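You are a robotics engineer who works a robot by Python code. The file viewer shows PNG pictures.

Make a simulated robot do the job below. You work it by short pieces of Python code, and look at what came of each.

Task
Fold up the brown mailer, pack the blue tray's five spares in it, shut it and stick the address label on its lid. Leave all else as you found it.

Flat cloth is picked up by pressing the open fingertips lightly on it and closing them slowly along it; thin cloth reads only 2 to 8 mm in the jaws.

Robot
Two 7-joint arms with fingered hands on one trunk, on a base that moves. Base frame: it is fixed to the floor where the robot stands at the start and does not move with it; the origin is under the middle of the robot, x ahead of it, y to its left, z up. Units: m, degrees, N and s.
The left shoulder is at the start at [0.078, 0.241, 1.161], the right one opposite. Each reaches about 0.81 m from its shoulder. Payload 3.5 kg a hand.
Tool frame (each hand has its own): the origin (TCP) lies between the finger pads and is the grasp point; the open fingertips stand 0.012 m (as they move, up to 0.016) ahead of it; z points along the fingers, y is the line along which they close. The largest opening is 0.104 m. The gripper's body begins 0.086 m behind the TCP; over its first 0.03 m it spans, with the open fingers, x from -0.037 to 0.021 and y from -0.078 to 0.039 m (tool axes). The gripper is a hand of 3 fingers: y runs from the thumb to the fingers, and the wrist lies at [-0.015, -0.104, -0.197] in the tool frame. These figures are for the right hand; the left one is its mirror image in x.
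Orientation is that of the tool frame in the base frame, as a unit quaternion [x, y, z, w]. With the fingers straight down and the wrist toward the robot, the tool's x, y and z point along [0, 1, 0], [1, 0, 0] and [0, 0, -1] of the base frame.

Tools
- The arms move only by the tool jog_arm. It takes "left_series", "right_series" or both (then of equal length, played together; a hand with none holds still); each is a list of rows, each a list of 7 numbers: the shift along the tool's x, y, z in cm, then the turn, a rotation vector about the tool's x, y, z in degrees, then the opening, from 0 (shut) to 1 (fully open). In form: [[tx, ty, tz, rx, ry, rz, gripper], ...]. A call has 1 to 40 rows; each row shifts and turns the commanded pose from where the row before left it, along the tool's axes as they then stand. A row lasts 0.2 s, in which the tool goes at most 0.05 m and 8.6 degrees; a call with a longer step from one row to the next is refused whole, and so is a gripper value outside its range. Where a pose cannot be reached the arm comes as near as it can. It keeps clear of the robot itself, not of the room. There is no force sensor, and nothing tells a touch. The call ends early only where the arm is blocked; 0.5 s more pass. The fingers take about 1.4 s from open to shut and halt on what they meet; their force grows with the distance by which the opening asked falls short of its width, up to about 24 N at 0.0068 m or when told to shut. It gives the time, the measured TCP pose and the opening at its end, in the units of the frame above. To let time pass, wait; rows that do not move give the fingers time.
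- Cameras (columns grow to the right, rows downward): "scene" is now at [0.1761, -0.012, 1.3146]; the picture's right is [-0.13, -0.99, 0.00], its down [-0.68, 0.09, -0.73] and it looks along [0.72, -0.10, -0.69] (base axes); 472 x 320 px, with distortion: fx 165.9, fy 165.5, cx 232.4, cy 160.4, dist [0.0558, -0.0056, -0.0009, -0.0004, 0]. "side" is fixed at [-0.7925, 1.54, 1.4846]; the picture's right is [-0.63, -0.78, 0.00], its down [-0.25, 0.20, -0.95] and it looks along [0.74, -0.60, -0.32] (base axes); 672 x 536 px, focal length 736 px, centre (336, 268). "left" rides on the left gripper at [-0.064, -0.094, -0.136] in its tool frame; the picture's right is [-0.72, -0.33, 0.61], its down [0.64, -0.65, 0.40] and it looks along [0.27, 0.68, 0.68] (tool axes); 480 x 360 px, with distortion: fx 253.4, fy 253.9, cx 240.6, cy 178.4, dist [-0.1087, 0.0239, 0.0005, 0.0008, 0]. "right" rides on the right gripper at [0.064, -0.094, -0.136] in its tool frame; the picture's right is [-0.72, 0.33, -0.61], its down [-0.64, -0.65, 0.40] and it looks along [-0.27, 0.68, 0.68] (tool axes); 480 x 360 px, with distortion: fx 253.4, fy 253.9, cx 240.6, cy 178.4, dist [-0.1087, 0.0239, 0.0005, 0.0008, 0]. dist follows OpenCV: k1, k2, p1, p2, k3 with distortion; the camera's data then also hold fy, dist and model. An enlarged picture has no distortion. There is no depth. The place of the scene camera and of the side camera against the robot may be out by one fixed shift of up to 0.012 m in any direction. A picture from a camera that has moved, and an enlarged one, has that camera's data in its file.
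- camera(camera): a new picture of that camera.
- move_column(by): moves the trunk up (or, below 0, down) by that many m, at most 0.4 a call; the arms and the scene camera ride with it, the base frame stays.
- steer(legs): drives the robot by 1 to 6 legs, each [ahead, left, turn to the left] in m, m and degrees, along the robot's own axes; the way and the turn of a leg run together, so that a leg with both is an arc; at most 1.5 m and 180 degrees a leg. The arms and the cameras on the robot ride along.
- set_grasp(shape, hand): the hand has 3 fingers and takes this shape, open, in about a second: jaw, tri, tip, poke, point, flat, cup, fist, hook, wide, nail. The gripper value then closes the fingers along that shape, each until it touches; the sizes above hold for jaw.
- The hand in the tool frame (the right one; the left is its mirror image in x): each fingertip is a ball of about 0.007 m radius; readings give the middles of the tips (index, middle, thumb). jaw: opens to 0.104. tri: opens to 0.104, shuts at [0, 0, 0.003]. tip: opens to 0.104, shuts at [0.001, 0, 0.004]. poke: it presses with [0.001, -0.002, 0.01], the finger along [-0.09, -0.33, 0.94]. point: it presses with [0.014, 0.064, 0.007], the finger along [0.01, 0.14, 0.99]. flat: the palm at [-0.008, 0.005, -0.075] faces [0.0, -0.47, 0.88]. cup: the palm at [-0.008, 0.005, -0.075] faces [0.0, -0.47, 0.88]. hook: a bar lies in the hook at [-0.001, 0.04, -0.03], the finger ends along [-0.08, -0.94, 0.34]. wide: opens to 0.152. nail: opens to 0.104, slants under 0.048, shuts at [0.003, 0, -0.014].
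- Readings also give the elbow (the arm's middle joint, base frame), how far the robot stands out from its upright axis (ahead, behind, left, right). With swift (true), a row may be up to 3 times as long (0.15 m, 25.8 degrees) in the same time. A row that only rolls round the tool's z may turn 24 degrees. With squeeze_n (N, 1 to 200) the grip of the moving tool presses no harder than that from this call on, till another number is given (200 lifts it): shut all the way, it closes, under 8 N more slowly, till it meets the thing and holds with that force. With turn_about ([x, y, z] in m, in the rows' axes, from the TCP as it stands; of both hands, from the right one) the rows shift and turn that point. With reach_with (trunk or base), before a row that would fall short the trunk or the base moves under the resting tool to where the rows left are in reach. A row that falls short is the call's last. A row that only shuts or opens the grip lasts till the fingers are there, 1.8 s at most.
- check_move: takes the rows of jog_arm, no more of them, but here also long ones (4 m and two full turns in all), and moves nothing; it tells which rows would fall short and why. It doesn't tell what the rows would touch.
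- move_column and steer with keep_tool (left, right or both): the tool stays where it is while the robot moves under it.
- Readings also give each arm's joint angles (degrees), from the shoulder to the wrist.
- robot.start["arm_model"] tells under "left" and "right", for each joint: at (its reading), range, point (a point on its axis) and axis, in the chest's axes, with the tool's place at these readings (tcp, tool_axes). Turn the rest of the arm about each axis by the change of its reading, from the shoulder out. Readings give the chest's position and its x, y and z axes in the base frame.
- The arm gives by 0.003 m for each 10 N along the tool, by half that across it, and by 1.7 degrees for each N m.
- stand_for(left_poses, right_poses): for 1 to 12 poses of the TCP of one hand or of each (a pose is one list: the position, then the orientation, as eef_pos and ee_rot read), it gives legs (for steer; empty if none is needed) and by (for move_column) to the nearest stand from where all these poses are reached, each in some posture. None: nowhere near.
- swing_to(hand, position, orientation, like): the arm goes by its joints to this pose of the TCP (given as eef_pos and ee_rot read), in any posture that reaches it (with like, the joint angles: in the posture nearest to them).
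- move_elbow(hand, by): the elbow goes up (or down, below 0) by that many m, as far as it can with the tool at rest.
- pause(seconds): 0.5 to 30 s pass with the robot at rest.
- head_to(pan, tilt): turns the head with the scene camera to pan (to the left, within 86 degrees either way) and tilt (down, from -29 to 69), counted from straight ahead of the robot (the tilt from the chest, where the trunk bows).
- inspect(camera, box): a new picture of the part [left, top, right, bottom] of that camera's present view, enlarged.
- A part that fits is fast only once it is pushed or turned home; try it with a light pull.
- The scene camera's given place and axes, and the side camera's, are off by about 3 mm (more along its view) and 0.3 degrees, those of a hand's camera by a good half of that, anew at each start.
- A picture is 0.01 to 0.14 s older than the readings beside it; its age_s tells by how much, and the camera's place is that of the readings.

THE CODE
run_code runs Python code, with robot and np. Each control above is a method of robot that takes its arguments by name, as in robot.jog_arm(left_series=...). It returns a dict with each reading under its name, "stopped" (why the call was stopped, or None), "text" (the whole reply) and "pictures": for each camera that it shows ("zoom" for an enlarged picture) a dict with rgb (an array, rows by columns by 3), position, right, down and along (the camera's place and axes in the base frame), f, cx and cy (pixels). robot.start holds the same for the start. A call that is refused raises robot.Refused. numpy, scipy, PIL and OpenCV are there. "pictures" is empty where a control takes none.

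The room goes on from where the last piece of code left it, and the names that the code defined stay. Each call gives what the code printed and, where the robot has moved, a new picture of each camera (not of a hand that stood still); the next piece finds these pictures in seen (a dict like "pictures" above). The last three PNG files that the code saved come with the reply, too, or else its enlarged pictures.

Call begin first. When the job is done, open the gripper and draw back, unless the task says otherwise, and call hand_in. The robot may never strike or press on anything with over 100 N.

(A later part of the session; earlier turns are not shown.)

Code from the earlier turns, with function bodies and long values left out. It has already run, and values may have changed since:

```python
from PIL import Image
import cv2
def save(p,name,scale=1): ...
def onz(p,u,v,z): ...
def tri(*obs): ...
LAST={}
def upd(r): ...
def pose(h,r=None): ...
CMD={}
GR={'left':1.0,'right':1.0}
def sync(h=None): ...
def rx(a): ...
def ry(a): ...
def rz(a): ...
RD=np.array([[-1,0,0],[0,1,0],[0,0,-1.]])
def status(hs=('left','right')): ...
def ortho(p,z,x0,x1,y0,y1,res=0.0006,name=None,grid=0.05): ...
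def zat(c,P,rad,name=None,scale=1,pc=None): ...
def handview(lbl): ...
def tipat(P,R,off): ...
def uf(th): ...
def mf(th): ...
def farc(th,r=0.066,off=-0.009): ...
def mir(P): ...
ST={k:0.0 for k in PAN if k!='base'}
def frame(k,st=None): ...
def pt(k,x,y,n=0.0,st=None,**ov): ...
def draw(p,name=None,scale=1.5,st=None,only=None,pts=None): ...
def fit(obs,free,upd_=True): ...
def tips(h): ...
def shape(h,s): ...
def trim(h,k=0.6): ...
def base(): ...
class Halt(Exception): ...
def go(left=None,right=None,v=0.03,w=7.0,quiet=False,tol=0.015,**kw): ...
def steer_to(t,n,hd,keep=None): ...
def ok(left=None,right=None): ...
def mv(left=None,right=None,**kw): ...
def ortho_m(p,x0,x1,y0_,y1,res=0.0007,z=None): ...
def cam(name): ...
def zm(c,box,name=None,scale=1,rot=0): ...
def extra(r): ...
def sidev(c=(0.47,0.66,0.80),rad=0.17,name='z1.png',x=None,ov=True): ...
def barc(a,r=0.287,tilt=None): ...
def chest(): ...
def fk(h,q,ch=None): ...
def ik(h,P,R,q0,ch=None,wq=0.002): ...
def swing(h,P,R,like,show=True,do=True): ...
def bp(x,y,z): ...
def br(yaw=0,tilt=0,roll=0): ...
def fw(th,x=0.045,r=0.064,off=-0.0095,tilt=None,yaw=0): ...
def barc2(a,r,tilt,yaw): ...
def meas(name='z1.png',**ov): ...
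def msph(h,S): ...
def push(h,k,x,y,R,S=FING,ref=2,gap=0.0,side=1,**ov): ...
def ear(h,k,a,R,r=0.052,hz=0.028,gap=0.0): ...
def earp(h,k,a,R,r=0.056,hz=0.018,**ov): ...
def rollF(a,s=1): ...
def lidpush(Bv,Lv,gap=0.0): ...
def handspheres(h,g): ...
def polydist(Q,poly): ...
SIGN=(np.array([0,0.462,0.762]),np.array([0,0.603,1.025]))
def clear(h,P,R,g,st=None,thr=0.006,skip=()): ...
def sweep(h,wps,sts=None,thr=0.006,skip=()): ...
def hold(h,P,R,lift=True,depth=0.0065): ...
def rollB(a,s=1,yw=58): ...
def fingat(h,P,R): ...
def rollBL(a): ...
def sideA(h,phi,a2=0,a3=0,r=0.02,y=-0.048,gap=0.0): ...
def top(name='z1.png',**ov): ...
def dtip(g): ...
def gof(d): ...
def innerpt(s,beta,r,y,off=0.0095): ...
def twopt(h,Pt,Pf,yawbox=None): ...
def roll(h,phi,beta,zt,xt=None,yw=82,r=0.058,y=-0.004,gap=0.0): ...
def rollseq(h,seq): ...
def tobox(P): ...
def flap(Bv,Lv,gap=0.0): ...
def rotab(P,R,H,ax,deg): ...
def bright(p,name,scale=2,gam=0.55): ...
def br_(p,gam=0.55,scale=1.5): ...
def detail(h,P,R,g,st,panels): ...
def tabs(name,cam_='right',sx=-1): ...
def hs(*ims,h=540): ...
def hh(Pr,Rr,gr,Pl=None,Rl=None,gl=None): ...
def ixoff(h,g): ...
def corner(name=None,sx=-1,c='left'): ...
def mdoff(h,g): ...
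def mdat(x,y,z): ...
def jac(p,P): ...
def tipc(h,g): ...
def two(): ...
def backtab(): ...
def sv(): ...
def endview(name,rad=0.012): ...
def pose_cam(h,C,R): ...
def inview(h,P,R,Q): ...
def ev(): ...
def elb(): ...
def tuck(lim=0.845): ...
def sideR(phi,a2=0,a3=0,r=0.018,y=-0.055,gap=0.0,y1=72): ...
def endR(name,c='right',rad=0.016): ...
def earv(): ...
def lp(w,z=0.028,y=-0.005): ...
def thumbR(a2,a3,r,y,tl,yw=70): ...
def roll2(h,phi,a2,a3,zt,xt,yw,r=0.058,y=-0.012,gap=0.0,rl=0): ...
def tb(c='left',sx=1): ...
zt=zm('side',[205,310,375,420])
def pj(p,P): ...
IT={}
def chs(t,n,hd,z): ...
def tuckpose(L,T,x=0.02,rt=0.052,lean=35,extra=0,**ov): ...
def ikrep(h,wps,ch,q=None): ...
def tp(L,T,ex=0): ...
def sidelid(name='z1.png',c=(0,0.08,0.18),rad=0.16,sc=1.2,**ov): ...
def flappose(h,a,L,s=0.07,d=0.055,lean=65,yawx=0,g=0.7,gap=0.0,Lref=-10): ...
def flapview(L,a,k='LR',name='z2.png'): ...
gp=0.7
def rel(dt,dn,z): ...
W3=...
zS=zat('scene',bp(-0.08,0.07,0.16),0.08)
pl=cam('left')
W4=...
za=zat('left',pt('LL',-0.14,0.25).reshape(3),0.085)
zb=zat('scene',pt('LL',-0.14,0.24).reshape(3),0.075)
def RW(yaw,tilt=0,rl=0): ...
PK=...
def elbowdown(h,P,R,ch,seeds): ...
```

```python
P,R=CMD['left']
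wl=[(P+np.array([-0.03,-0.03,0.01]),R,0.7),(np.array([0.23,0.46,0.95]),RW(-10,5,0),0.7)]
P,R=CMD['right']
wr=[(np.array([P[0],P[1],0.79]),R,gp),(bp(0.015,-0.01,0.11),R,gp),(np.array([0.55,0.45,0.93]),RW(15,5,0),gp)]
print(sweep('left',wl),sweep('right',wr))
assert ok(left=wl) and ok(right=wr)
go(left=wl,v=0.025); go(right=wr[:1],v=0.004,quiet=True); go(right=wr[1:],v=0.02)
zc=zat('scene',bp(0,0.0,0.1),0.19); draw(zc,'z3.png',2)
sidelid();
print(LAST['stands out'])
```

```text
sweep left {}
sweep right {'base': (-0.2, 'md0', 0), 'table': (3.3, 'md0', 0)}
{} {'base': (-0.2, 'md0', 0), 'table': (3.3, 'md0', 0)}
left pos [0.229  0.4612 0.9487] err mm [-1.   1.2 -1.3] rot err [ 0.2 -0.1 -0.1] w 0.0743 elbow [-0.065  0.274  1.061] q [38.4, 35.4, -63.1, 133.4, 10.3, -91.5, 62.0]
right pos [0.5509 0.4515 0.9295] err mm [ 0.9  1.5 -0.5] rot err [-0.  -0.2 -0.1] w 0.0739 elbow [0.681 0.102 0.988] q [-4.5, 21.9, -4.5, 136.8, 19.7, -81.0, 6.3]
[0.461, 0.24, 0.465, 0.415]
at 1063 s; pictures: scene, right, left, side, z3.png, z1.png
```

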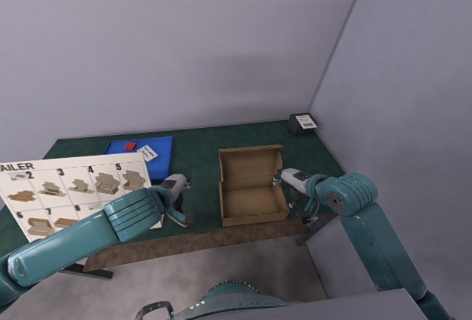

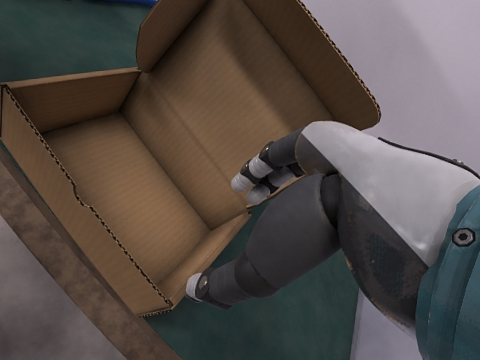

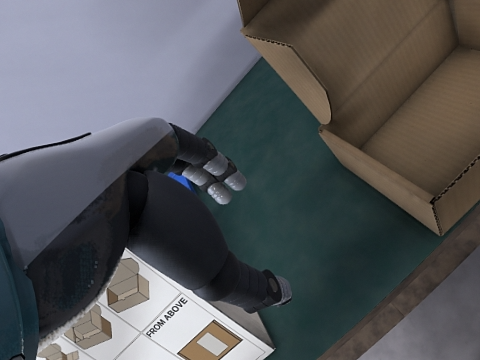

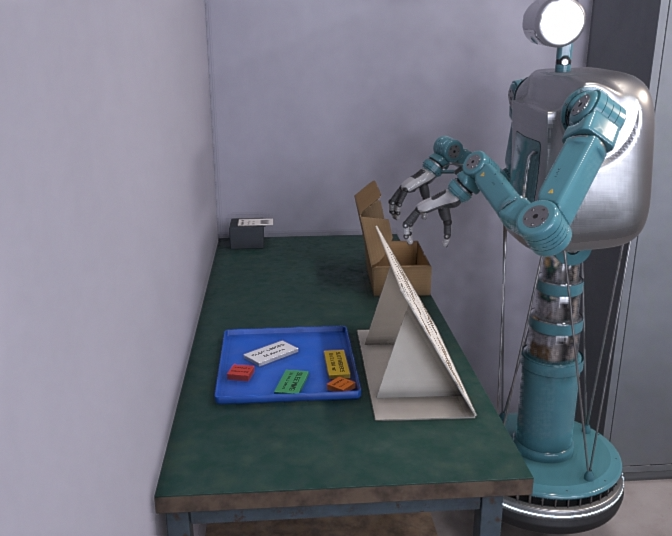

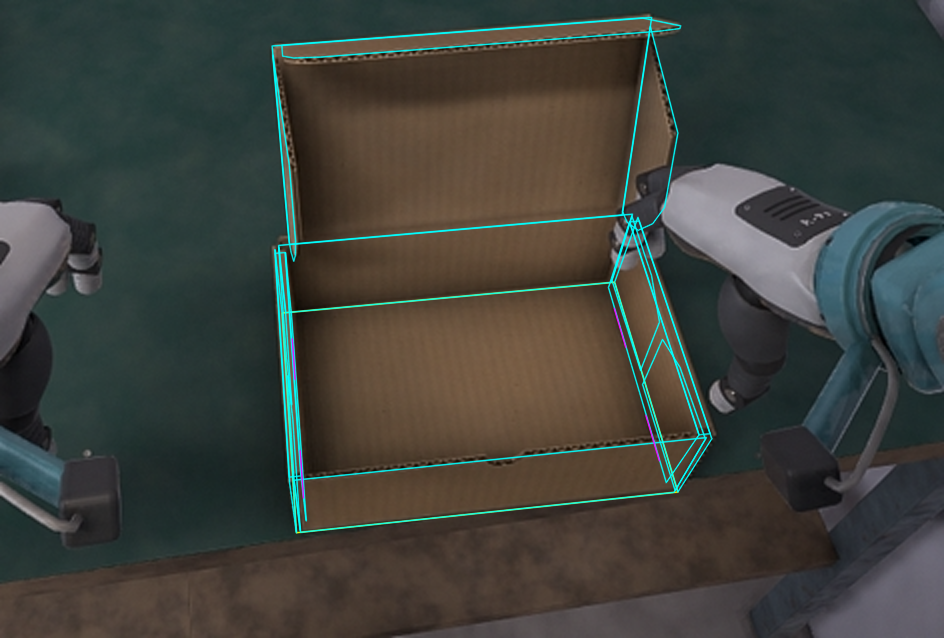

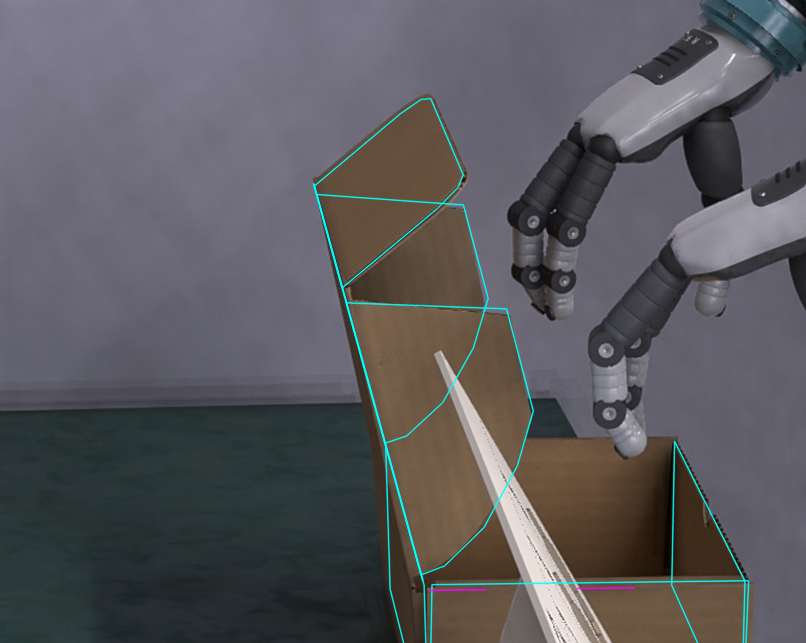

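```python
upd(robot.move_elbow(hand='left',by=-0.06)); status()
steer_to(0.33,0.04,0)
steer_to(-0.25,0.04,0)
upd(robot.head_to(pan=86,tilt=45)); p2=cam('scene'); save(p2,'z2.png',2)
save(ortho(p2,0.75,-1.6,0.0,-0.8,1.1,0.0025,None,0.2),'z3.png')
upd(robot.head_to(pan=0,tilt=45))
```

```text
left pos [0.2316 0.4606 0.9493] err mm [ 1.6  0.6 -0.7] rot err [-0.1 -0.3 -0.1] w 0.0743 elbow [-0.018  0.22   1.004] q [21.2, 24.3, -44.5, 133.5, 2.8, -94.0, 42.3]
right pos [0.5506 0.4518 0.929 ] err mm [ 0.6  1.8 -1. ] rot err [ 0.3 -0.2  0.1] w 0.0739 elbow [0.679 0.104 0.986] q [-4.7, 21.8, -4.6, 137.0, 19.4, -80.6, 6.3]
base [0.3286 0.034  0.1   ] None []
base [-0.2433  0.039   0.2   ] None []
at 1072 s; pictures: scene, right, left, side, z2.png, z3.png
```

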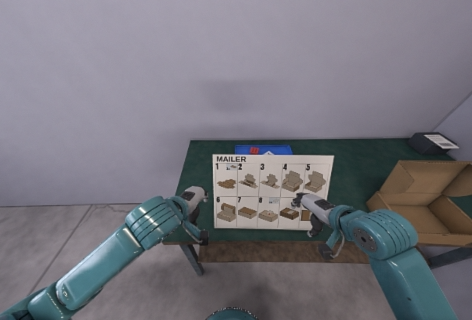

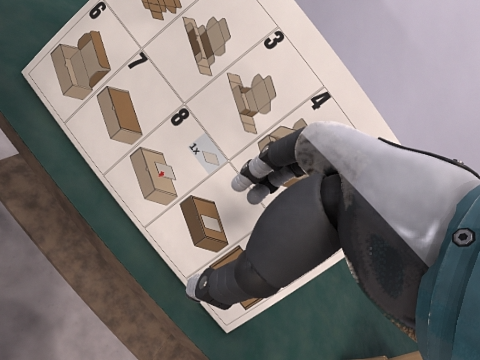

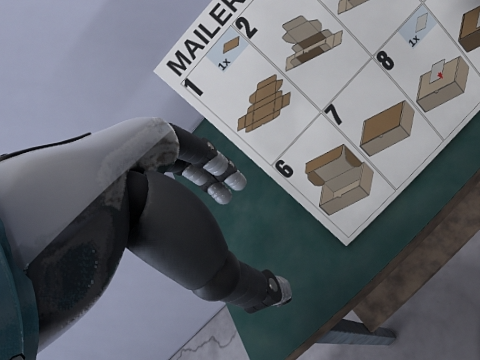

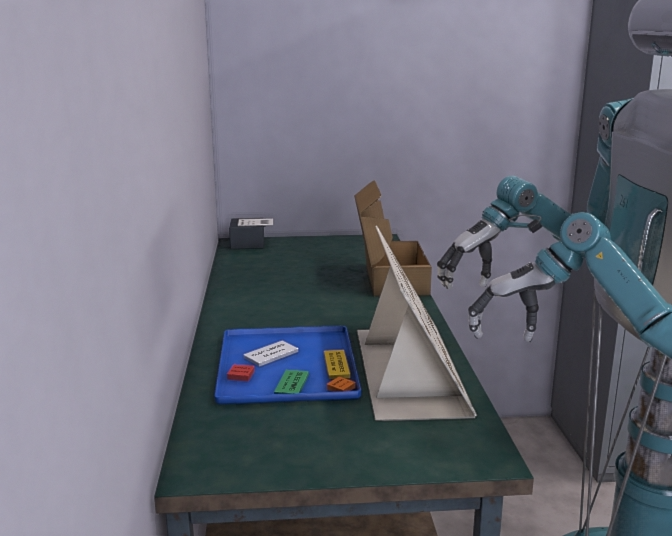

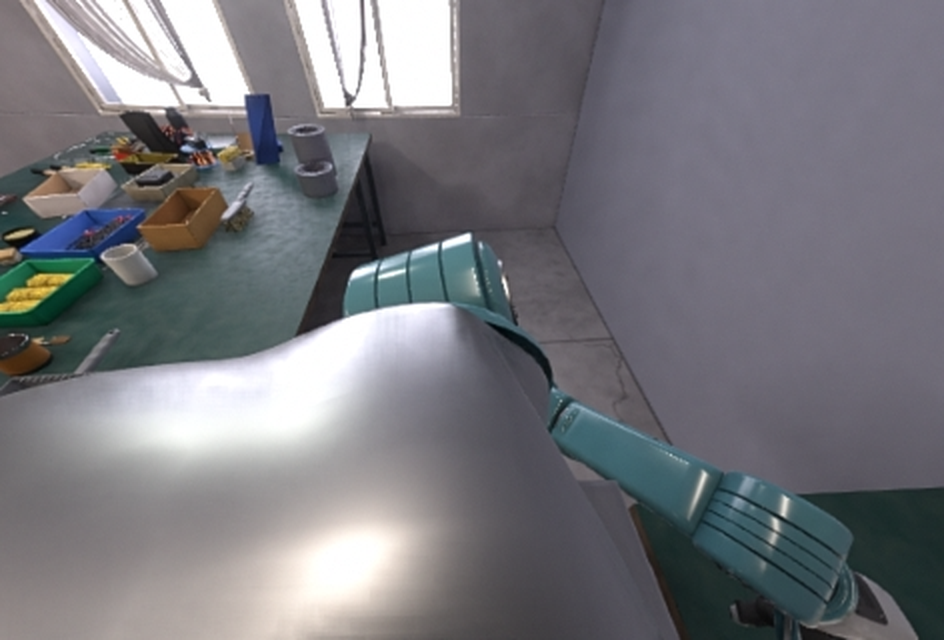

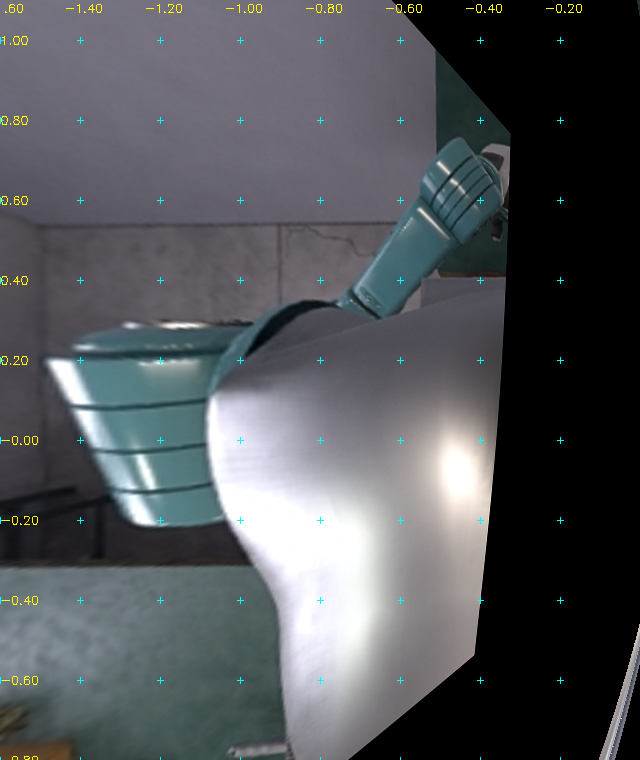

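```python
z=zm('scene',[212,192,318,232],'z1.png',2.5)
z=zm('right',[110,110,260,260],'z2.png',2)
```

```text
at 1072 s; pictures: z1.png, z2.png
```

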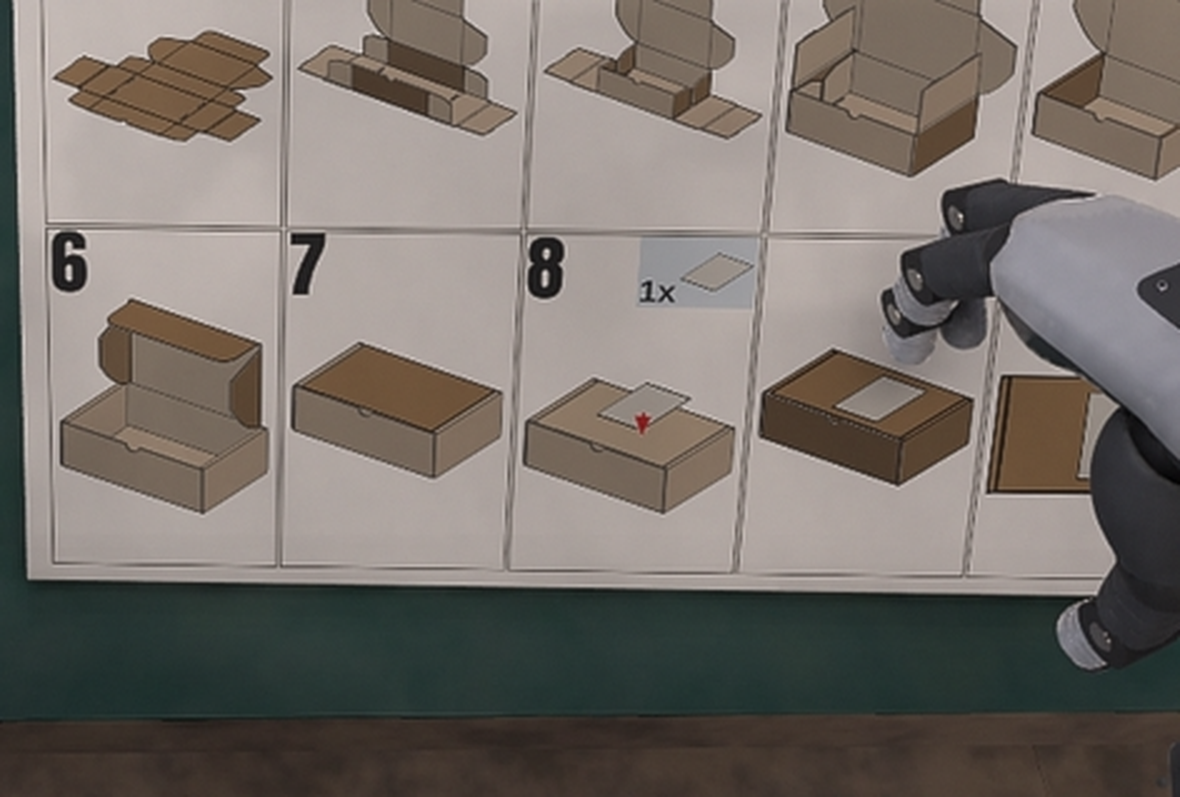

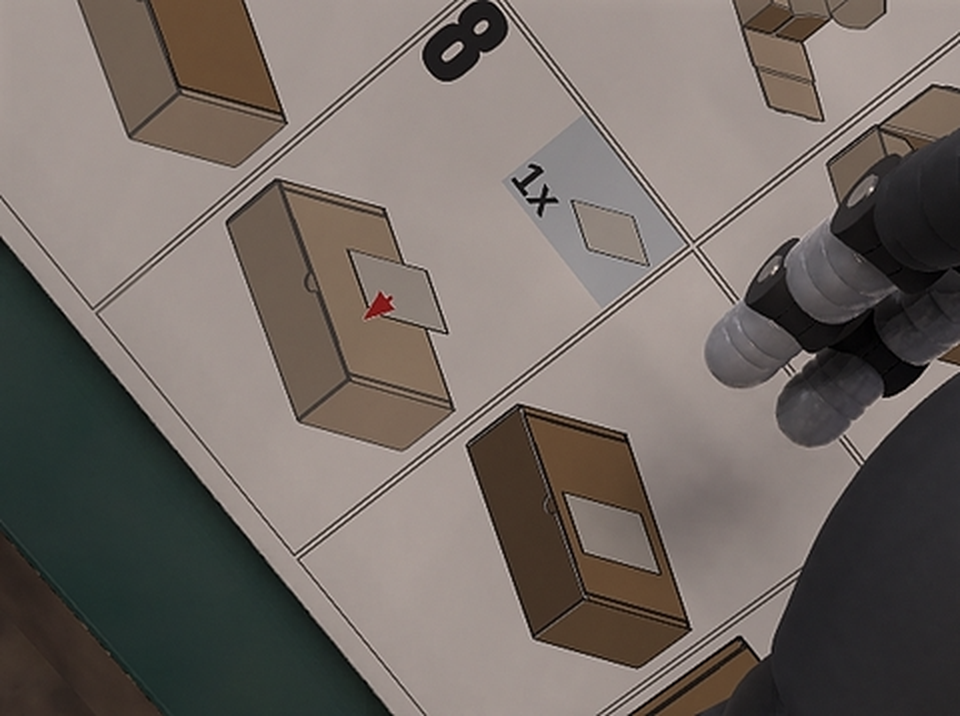

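```python
steer_to(-0.93,0.05,0)
steer_to(-0.93,0.35,0)
steer_to(-0.93,0.35,-125)
steer_to(-0.88,0.61,-125)
upd(robot.head_to(pan=45,tilt=42)); p2=cam('scene'); save(p2,'z2.png',2)
status()
save(ortho(p2,0.77,-0.6,0.2,0.4,1.05,0.001,None,0.05),'z3.png')
```

```text
base [-0.9222  0.054   0.1   ] None []
base [-0.9326  0.3452  0.3   ] None []
base [  -0.9276    0.3498 -123.3   ] None []
base [  -0.8755    0.6148 -125.2   ] None []
left pos [-0.5025  0.4649  0.9485] err mm [-0.1  0.4  0. ] rot err [0. 0. 0.] w 0.0743 elbow [-0.554  0.811  1.004] q [21.3, 24.3, -44.7, 133.5, 2.7, -94.0, 42.4]
right pos [-0.6974  0.2124  0.9294] err mm [-0.   0.4  0.1] rot err [0. 0. 0.] w 0.0739 elbow [-1.056  0.313  0.991] q [-4.7, 21.8, -4.6, 136.9, 19.4, -80.6, 6.3]
at 1088 s; pictures: scene, right, left, side, z2.png, z3.png
```

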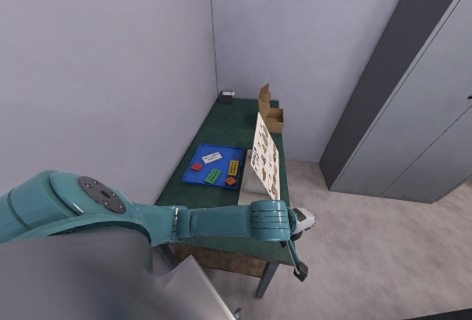

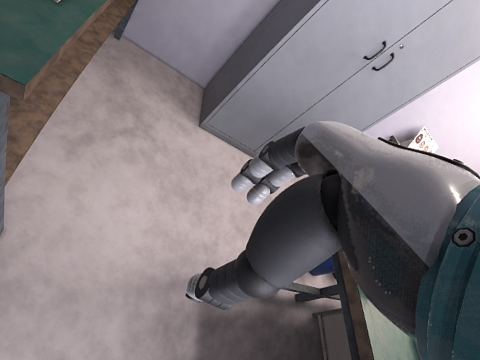

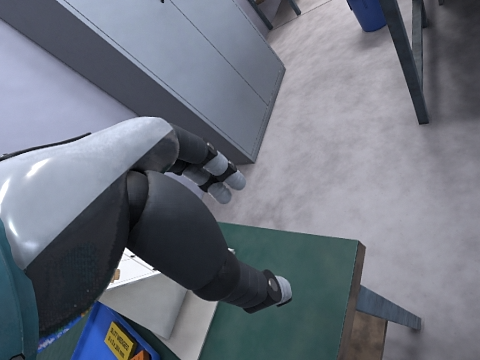

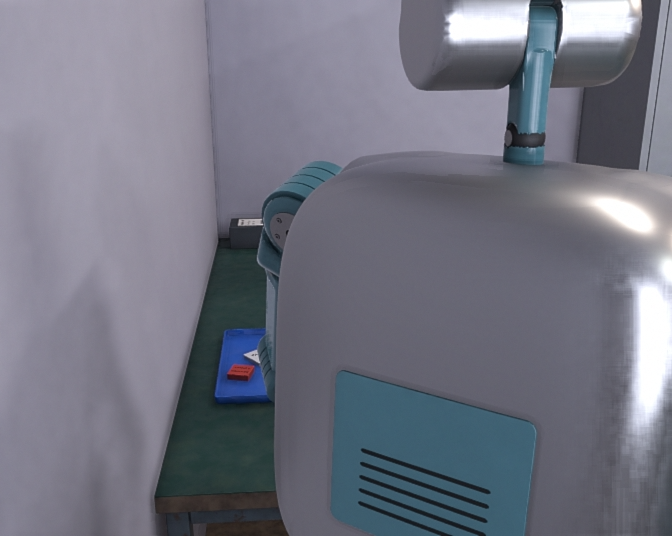

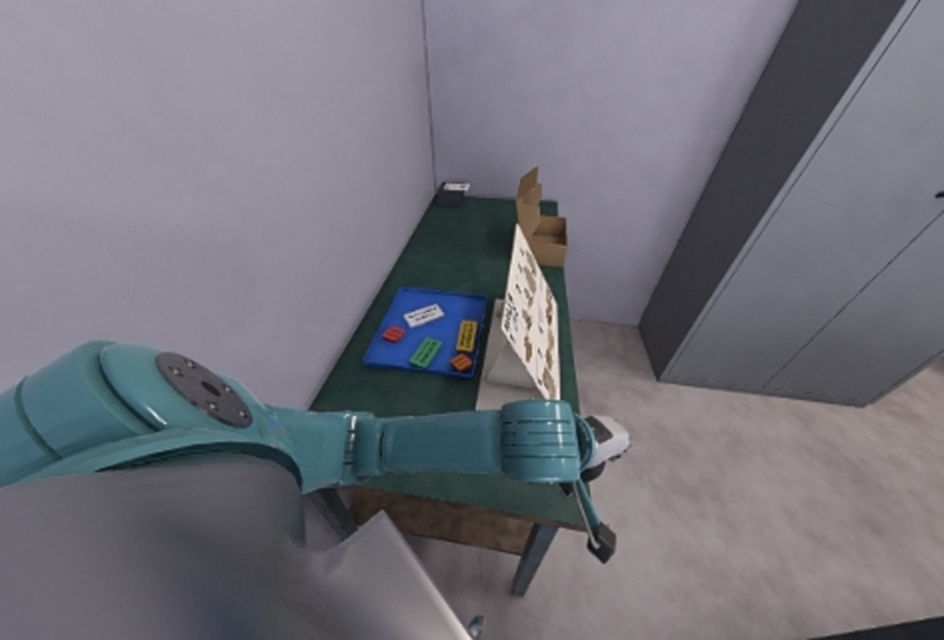

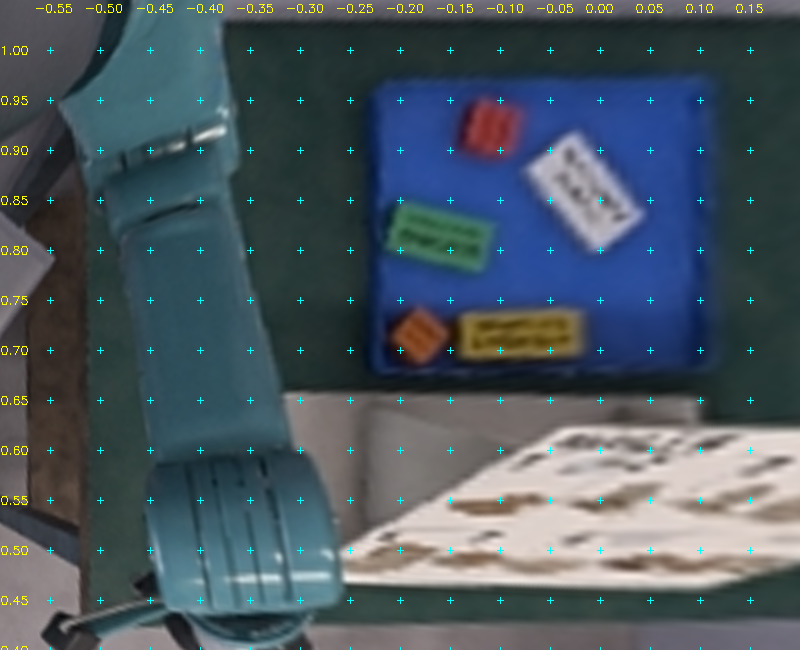

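```python
def armclear(h,q,ch=None):
    pts=fk(h,q,ch)[2]; E,Wr=np.array(pts[3]),np.array(pts[5]); S_=np.array(pts[1])
    A=np.array([S_+(E-S_)*s for s in np.linspace(0,1,8)]+[E+(Wr-E)*s for s in np.linspace(0,1,10)])
    u=SIGN[1]-SIGN[0]; Ls=np.linalg.norm(u); u=u/Ls
    d=[]
    for a in A:
        s_=np.clip((a-SIGN[0])@u,0,Ls); c=SIGN[0]+u*s_; c[0]=np.clip(a[0],-0.33,0.112)
        d.append(np.linalg.norm(a-c)-0.05)
    return round(min(d),3), round(1.03-0.055-A[:,1].max(),3)
def ikrep2(h,wps,ch=None,q=None):
    q=np.array(LAST[h+'_joint angles']) if q is None else q
    for wp in wps:
        q,e=ik(h,wp[0],wp[1],q,ch); pts=fk(h,q,ch)[2]
        print('  ',np.round(q).astype(int),round(e,4),'elb',np.round(pts[3],3),'wr',np.round(pts[5],3),'sign,wall',armclear(h,q,ch))
    return q
wl=[(np.array([-0.45,0.58,0.93]),RW(-115,5),0.7),(np.array([-0.40,0.72,0.92]),RW(-95,5),0.7),(np.array([-0.30,0.82,0.90]),RW(-75,3),0.7)]
print(sweep('left',wl,thr=0.08)); ikrep2('left',wl); print(ok(left=wl))
```

```text
sweep left {'sign': (40.4, 'md2', 15)}
{'sign': (40.4, 'md2', 15)}
   [  5  38 -30 141  -1 -92  54] 0.0007 elb [-0.578  0.907  1.022] wr [-0.554  0.645  1.117] sign,wall (np.float64(0.195), np.float64(0.068))
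   [-23  42   3 142   3 -83  60] 0.0014 elb [-0.643  0.992  1.06 ] wr [-0.519  0.746  1.107] sign,wall (np.float64(0.201), np.float64(-0.017))
   [-19  44  17 121  12 -80  61] 0.0005 elb [-0.623  0.99   1.064] wr [-0.415  0.805  1.092] sign,wall (np.float64(0.179), np.float64(-0.015))
True
at 1088 s; pictures: scene, side
```

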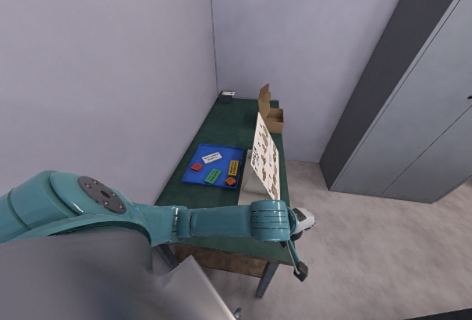

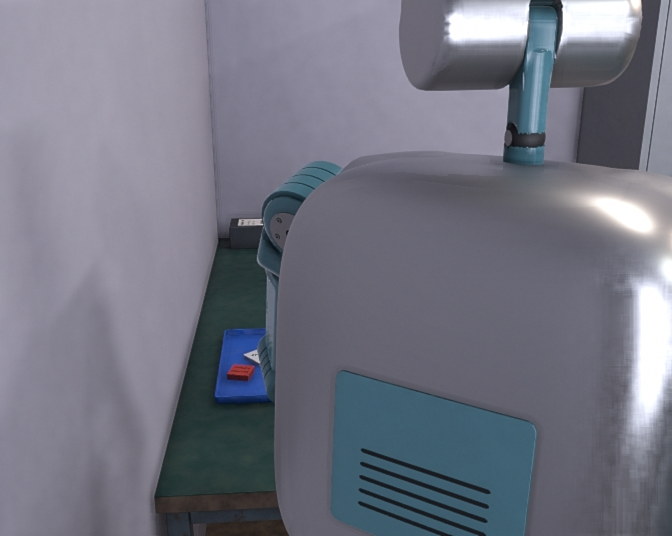

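```python
SP_=(-0.785,0.56,-132); OFFS=np.array([-0.33,-0.12,0])
steer_to(SP_[0]+OFFS[0],SP_[1]+OFFS[1],SP_[2])
r=upd(robot.move_column(by=-0.035,keep_tool='both')); sync(); print(r['stopped'],chest()[0]); status()
b=base()
HOV=np.array([-0.11,0.83,0.87])
wl=[(np.array([-0.62,0.48,0.92]),RW(-115,5),0.75),(np.array([-0.52,0.64,0.89]),RW(-85,0),0.75),(HOV+OFFS,RW(-60),0.75)]
print(sweep('left',wl,thr=0.08)); q=ikrep2('left',wl); print(ok(left=wl))
ch=chs(*SP_,chest()[0][2])
ikrep2('left',[(HOV,RW(-60)),(np.array([-0.019,0.857,0.87]),RW(-51)),(np.array([-0.019,0.857,0.772]),RW(-51))],ch,q)
```

```text
base [  -1.1138    0.4435 -132.2   ] None []
None [-1.0831  0.4188  1.2355]
left pos [-0.7559  0.2529  0.95  ] err mm [0. 0. 0.] rot err [0. 0. 0.] w 0.0743 elbow [-0.755  0.576  0.973] q [25.9, 22.2, -43.2, 138.4, 4.9, -102.6, 41.5]
right pos [-0.9769  0.0235  0.9284] err mm [0. 0. 0.] rot err [0. 0. 0.] w 0.0739 elbow [-1.308  0.144  0.955] q [-0.2, 22.7, -3.2, 142.7, 21.8, -88.9, 8.5]
sweep left {}
{}
   [-18  31  17 144  19 -84  31] 0.7606 elb [-0.854  0.758  0.991] wr [-0.714  0.545  1.106] sign,wall (np.float64(0.346), np.float64(0.217))
   [-20  31  39 124  22 -82  34] 0.0004 elb [-0.86   0.769  0.999] wr [-0.625  0.646  1.087] sign,wall (np.float64(0.255), np.float64(0.206))
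   [ -6  36  37 101  11 -83  46] 0.0006 elb [-0.8    0.743  0.999] wr [-0.538  0.671  1.067] sign,wall (np.float64(0.173), np.float64(0.232))
9 rows: left hand would fall short: row 2, 3, 4, 5, 6, 7 (row 2: joint 4 at its end (1 is at the shoulder); short by 0.067 m and 6.0 degrees; another posture of the arm reaches the last pose; with reach_with the robot looks for a place from which the rows are in reach)
False
   [ -6  36  37 100  11 -83  46] 0.0 elb [-0.471  0.86   1.001] wr [-0.208  0.791  1.067] sign,wall (np.float64(0.143), np.float64(0.115))
   [ 16  45  28  70   6 -76  47] 0.0012 elb [-0.387  0.824  1.036] wr [-0.11   0.803  1.067] sign,wall (np.float64(0.154), np.float64(0.151))
   [ 20  40  23  50   1 -57  50] 0.0008 elb [-0.384  0.798  1.024] wr [-0.11   0.803  0.969] sign,wall (np.float64(0.146), np.float64(0.172))
at 1092 s; pictures: scene, right, left, side
```

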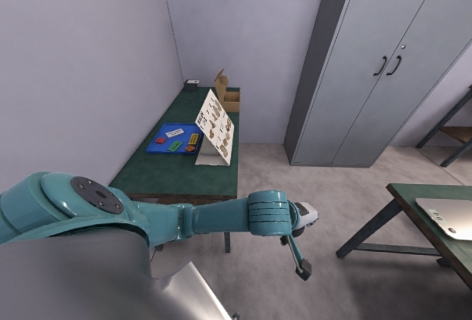

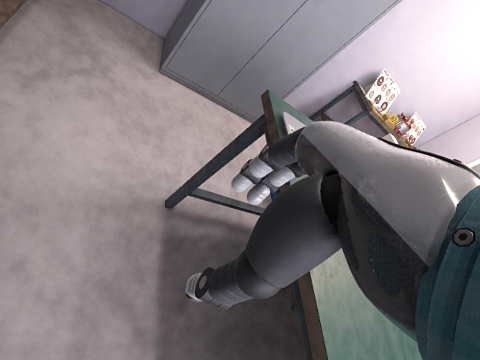

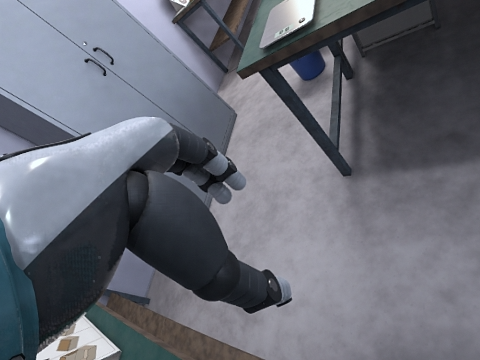

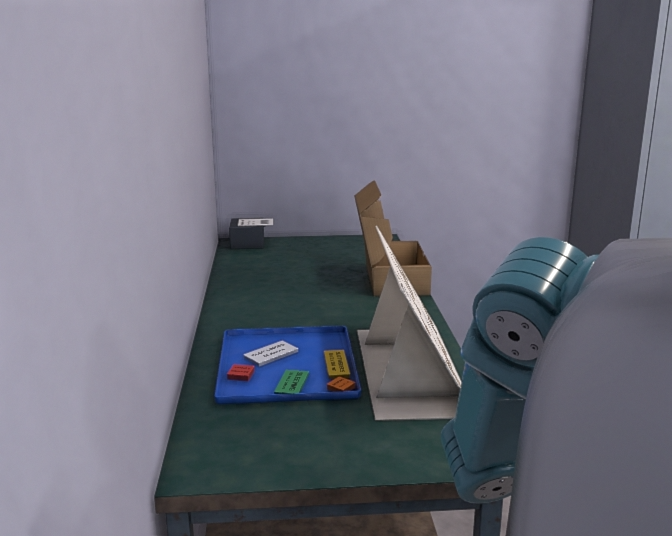

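```python
WOUT=[(np.array([-0.66,0.27,0.91]),RW(-132,3),0.75),(np.array([-0.54,0.42,0.89]),RW(-112,3),0.75),(np.array([-0.48,0.59,0.88]),RW(-85,0),0.75),(HOV+OFFS,RW(-60),0.75)]
print(sweep('left',WOUT,thr=0.08)); q=ikrep2('left',WOUT); assert ok(left=WOUT)
go(left=WOUT,v=0.03,w=6)
steer_to(SP_[0]+OFFS[0],SP_[1],SP_[2])
steer_to(*SP_)
status()
upd(robot.head_to(pan=48,tilt=45))
pl=cam('left'); save(pl,'z1.png',2)
p2=cam('scene'); save(p2,'z2.png',2)
```

```text
sweep left {}
{}
   [ 24  29 -33 127   9 -92  42] 0.0004 elb [-0.741  0.611  0.982] wr [-0.735  0.358  1.101] sign,wall (np.float64(0.36), np.float64(0.364))
   [  4  43  -5 124  17 -81  44] 0.001 elb [-0.757  0.721  1.009] wr [-0.641  0.477  1.081] sign,wall (np.float64(0.29), np.float64(0.254))
   [-12  41  24 116  20 -81  46] 0.0006 elb [-0.799  0.766  1.017] wr [-0.585  0.596  1.077] sign,wall (np.float64(0.211), np.float64(0.209))
   [-11  41  34 101  15 -82  53] 0.0002 elb [-0.796  0.769  1.02 ] wr [-0.538  0.671  1.067] sign,wall (np.float64(0.173), np.float64(0.206))
left pos [-0.4428  0.7106  0.8691] err mm [-2.8  0.6 -0.9] rot err [-0.   0.5  0.1] w 0.0787 elbow [-0.791  0.792  1.05 ] q [-17.4, 47.8, 31.2, 100.7, 20.6, -79.0, 61.3]
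base [  -1.1088    0.5595 -132.4   ] None []
base [  -0.789     0.5647 -132.9   ] None []
left pos [-0.1158  0.827   0.8688] err mm [0. 0. 0.] rot err [0. 0. 0.] w 0.0787 elbow [-0.468  0.912  1.051] q [-17.4, 47.8, 31.1, 100.8, 20.5, -79.0, 61.3]
right pos [-0.658   0.1467  0.9282] err mm [0. 0. 0.] rot err [0. 0. 0.] w 0.0739 elbow [-0.987  0.266  0.954] q [-0.3, 22.6, -3.3, 142.6, 21.7, -88.8, 8.5]
at 1102 s; pictures: scene, right, left, side, z1.png, z2.png
```

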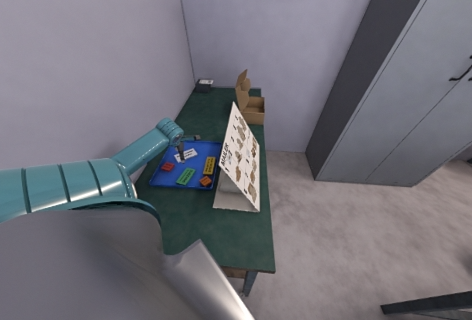

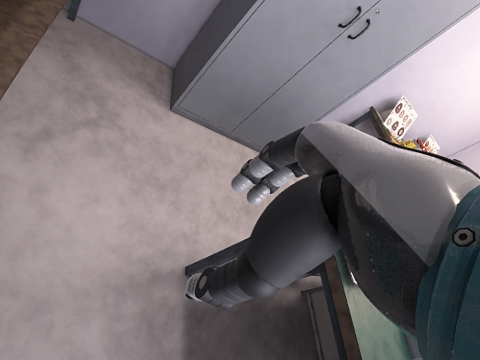

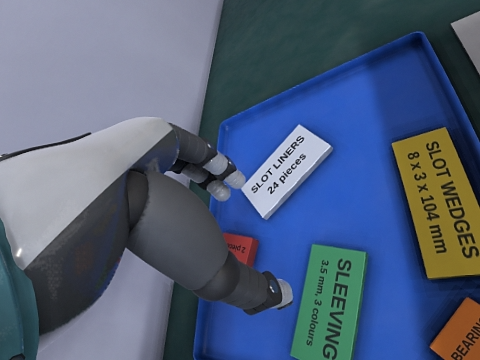

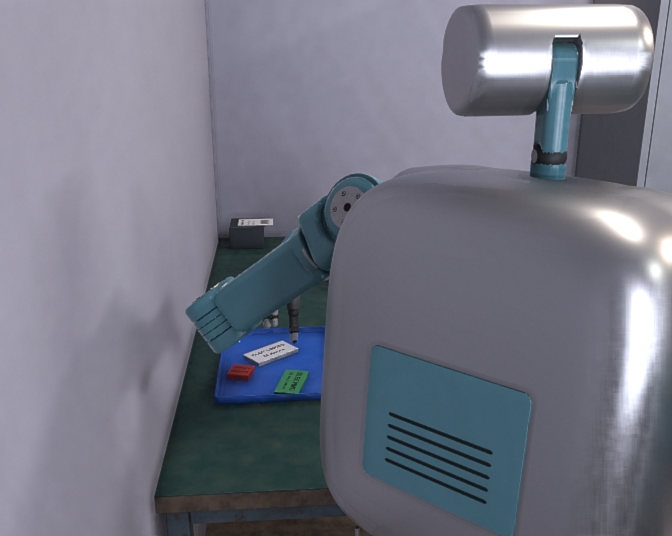

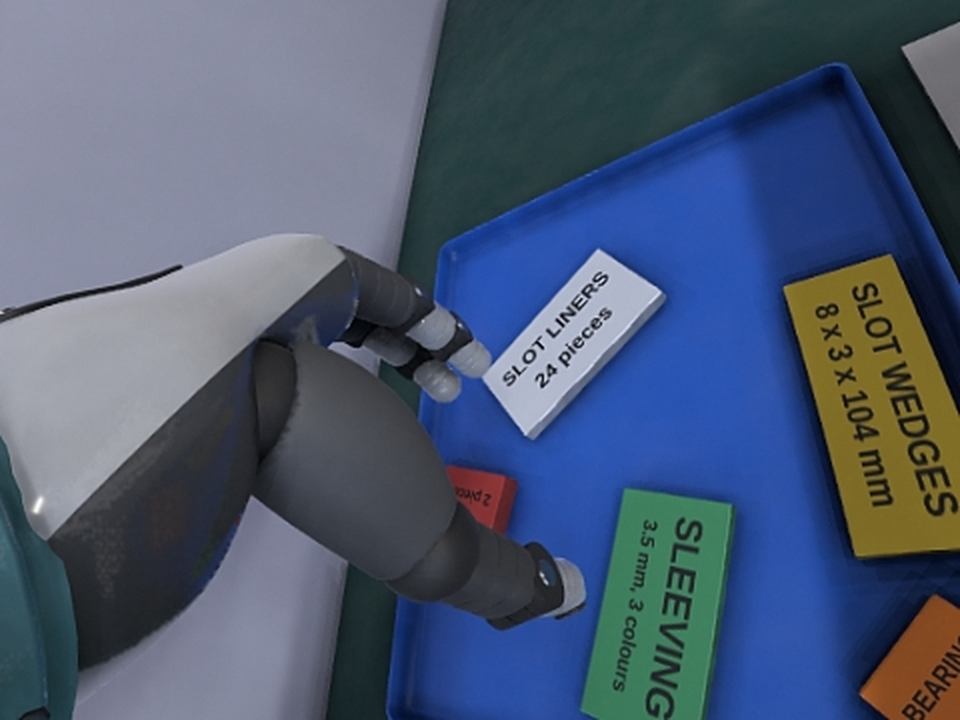

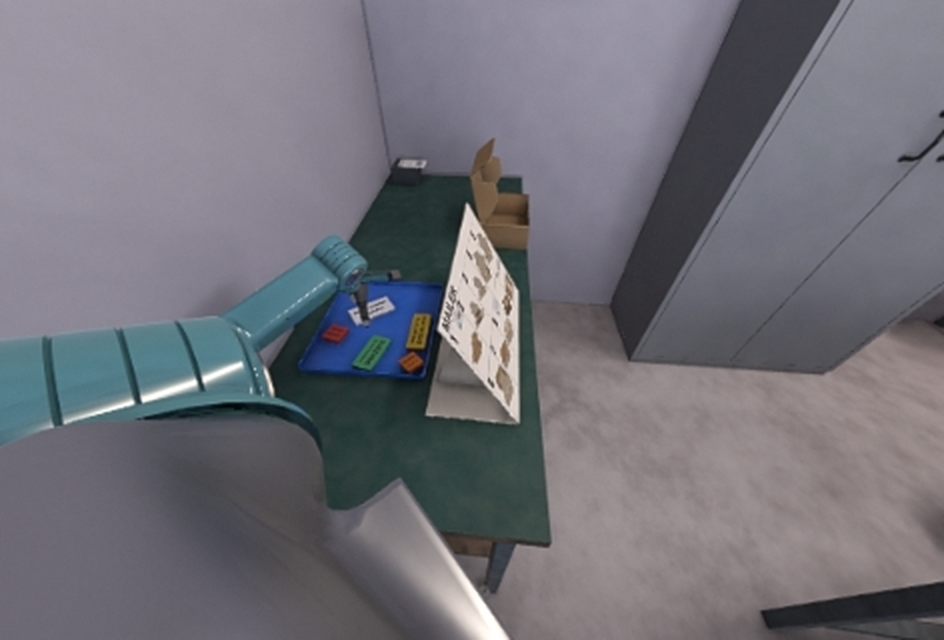

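```python
obsW={(599,249):(458,258),(666,295):(552,304),(530,433):(322,389),(481,380):(229,341)}
for a,b_ in obsW.items():
    print(tri((pl,a[0]/2,a[1]/2),(zt,b_[0]/1.5,b_[1]/1.5)), np.round(onz(pl,a[0]/2,a[1]/2,0.7707),4))
for a,b_ in {(624,489):(480,429),(735,503):(615,438),(783,285):(706,317),(891,254):(823,312),(934,594):(796,471)}.items():
    print(tri((pl,a[0]/2,a[1]/2),(zt,b_[0]/1.5,b_[1]/1.5)), np.round(onz(pl,a[0]/2,a[1]/2,0.7707),4))
print(IT['white']['Q'])
upd(robot.move_elbow(hand='left',by=-0.05)); status(('left',))
```

```text
(array([0.0473, 0.8328, 0.7672]), [0.0009, 0.0009]) [0.0448 0.8321 0.7707]
(array([-0.0018,  0.7956,  0.768 ]), [0.0006, 0.0006]) [-0.004   0.7942  0.7707]
(array([-0.0675,  0.8828,  0.7676]), [0.0004, 0.0004]) [-0.0686  0.8812  0.7707]
(array([-0.0263,  0.9196,  0.7698]), [0.0017, 0.0017]) [-0.0256  0.9209  0.7707]
(array([-0.1062,  0.8254,  0.7686]), [0.0009, 0.0009]) [-0.1064  0.8254  0.7707]
(array([-0.1172,  0.7758,  0.7682]), [0.0004, 0.0004]) [-0.1178  0.7749  0.7707]
(array([-0.0164,  0.7376,  0.7676]), [0.0001, 0.0001]) [-0.0184  0.7373  0.7707]
(array([-0.0169,  0.6921,  0.7686]), [0.0007, 0.0007]) [-0.0182  0.6917  0.7707]
(array([-0.1553,  0.7134,  0.7723]), [0.0004, 0.0004]) [-0.1553  0.7128  0.7707]
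[[-0.0312  0.9182  0.7707]
 [ 0.0382  0.8321  0.7707]
 [-0.0071  0.7963  0.7707]
 [-0.0746  0.8822  0.7707]]
left pos [-0.1156  0.827   0.869 ] err mm [ 0.1 -0.   0.2] rot err [ 0.   0.1 -0. ] w 0.0787 elbow [-0.474  0.862  1.003] q [-6.4, 35.7, 37.1, 100.7, 11.1, -83.3, 46.0]
at 1103 s; pictures: scene, side
```

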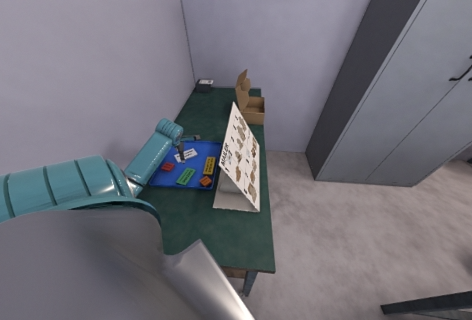

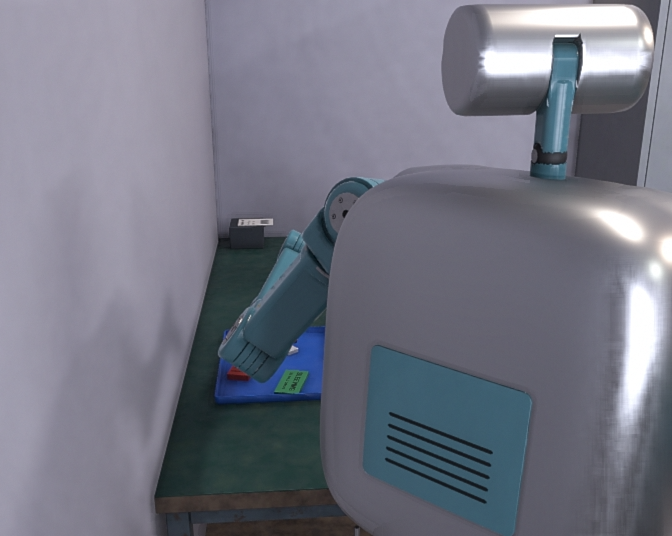

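```python
def rect(c,L_,W_,ang,z):
    a=np.radians(ang); u=np.array([np.cos(a),np.sin(a),0]); v=np.array([-np.sin(a),np.cos(a),0]); c=np.array([c[0],c[1],z])
    return np.array([c+sx*u*L_/2+sy*v*W_/2 for sx,sy in [(-1,-1),(1,-1),(1,1),(-1,1)]])
def drawpoly(p,polys,name,scale=2,gam=None):
    im=cv2.resize(np.ascontiguousarray(p['rgb']),None,fx=scale,fy=scale,interpolation=cv2.INTER_CUBIC)
    if gam: im=(255*(im/255.)**gam).astype(np.uint8)
    for Q in polys:
        pts=[]
        for i in range(len(Q)):
            for s in np.linspace(0,1,6)[:-1]: pts.append((pj(p,Q[i]+(Q[(i+1)%len(Q)]-Q[i])*s)+0.5)*scale-0.5)
        cv2.polylines(im,[np.round(np.array(pts)*16).astype(np.int32)],True,(0,255,255),1,cv2.LINE_AA,4)
    if name: Image.fromarray(im).save(name)
    return im
SPEC={'white':(0.110,0.057,0.0082),'green':(0.1005,0.049,0.008),'yellow':(0.1215,0.045,0.0086),'red':(0.0477,0.045,0.013),'orange':(0.041,0.041,0.011)}
cW=np.array([-0.0134,0.857]); yW=-51.6
w=[(np.array([cW[0],cW[1],0.84]),RW(yW),0.73),(np.array([cW[0],cW[1],0.797]),RW(yW),0.73,0.012)]
ikrep2('left',w); assert ok(left=w)
go(left=w,v=0.025); trim('left'); status(('left',))
pl=cam('left'); drawpoly(pl,[rect(cW,0.11,0.057,yW,0.7707)],'z1.png');
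z=zat('scene',np.array([cW[0],cW[1],0.78]),0.09); drawpoly(z,[rect(cW,0.11,0.057,yW,0.7707)],'z2.png',1.5);
```

```text
[ 19  43  26  62   4 -69  47] 0.0016 elb [-0.384  0.815  1.034] wr [-0.105  0.804  1.037] sign,wall (np.float64(0.151), np.float64(0.16))
   [ 21  42  24  53   2 -61  49] 0.0003 elb [-0.382  0.804  1.03 ] wr [-0.105  0.804  0.994] sign,wall (np.float64(0.151), np.float64(0.171))
left pos [-0.0145  0.8594  0.7961] err mm [-1.1  2.4 -0.9] rot err [ 0.2 -0.1 -0.1] w 0.0779 elbow [-0.384  0.808  1.032] q [19.8, 42.0, 23.2, 53.8, 2.8, -61.1, 49.5]
left pos [-0.0145  0.8594  0.7961] err mm [-0.4  0.9 -0.4] rot err [ 0.1 -0.1 -0. ] w 0.0779 elbow [-0.384  0.808  1.032] q [19.8, 42.0, 23.2, 53.8, 2.8, -61.1, 49.5]
at 1106 s; pictures: scene, left, side, z1.png, z2.png
```

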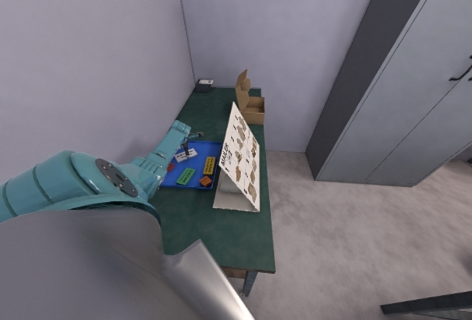

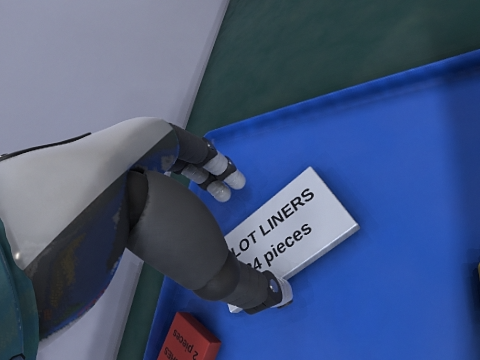

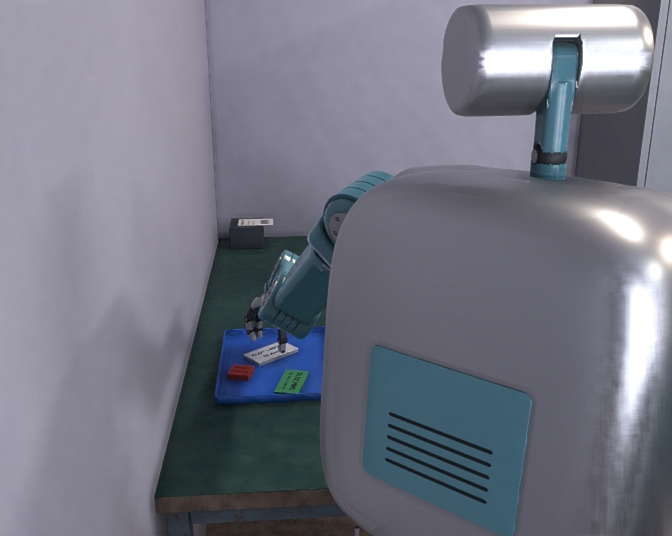

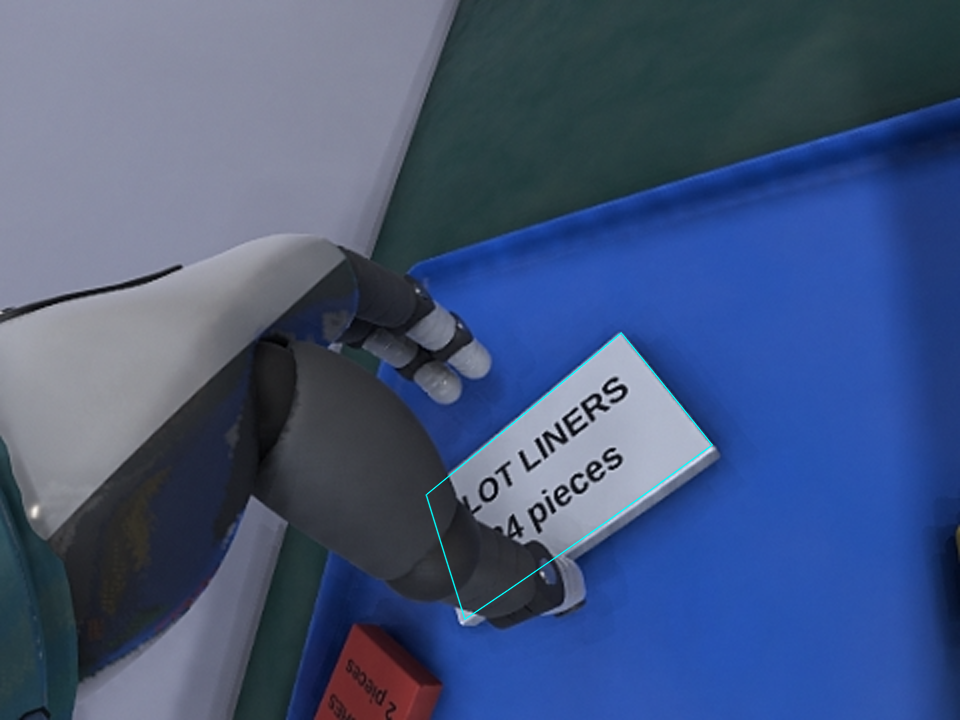

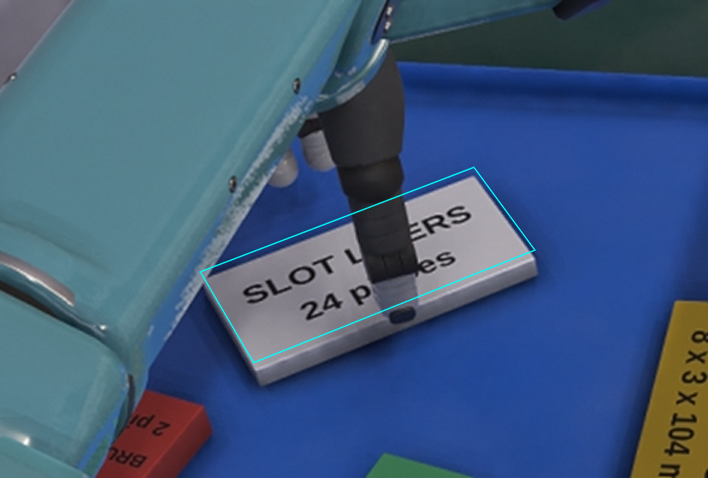

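```python
def touchdown(h,z0,zmin,step=0.001,thr=0.0012):
    P,R=CMD[h]; g_=GR[h]
    go(**{h:[(np.array([P[0],P[1],z0]),R,g_)]},v=0.006,quiet=True); trim(h)
    e0=pose(h)[0][2]-CMD[h][0][2]
    z=z0
    while z>zmin:
        z-=step
        go(**{h:[(np.array([P[0],P[1],z]),R,g_)]},v=0.002,quiet=True)
        e=pose(h)[0][2]-CMD[h][0][2]-e0
        print('  z',round(z,4),'meas',round(pose(h)[0][2],4),'e',round(e*1000,1),np.round([t[2] for t in tips(h)],4))
        if e>thr: break
    return z
z_=touchdown('left',0.779,0.7715)
pl=cam('left'); drawpoly(pl,[rect(cW,0.11,0.057,yW,0.7707)],'z1.png');
```

```text
z 0.778 meas 0.7789 e 1.0 [0.7753 0.7754 0.7759]
  z 0.777 meas 0.7784 e 1.5 [0.7748 0.7749 0.7754]
at 1107 s; pictures: scene, left, side, z1.png
```

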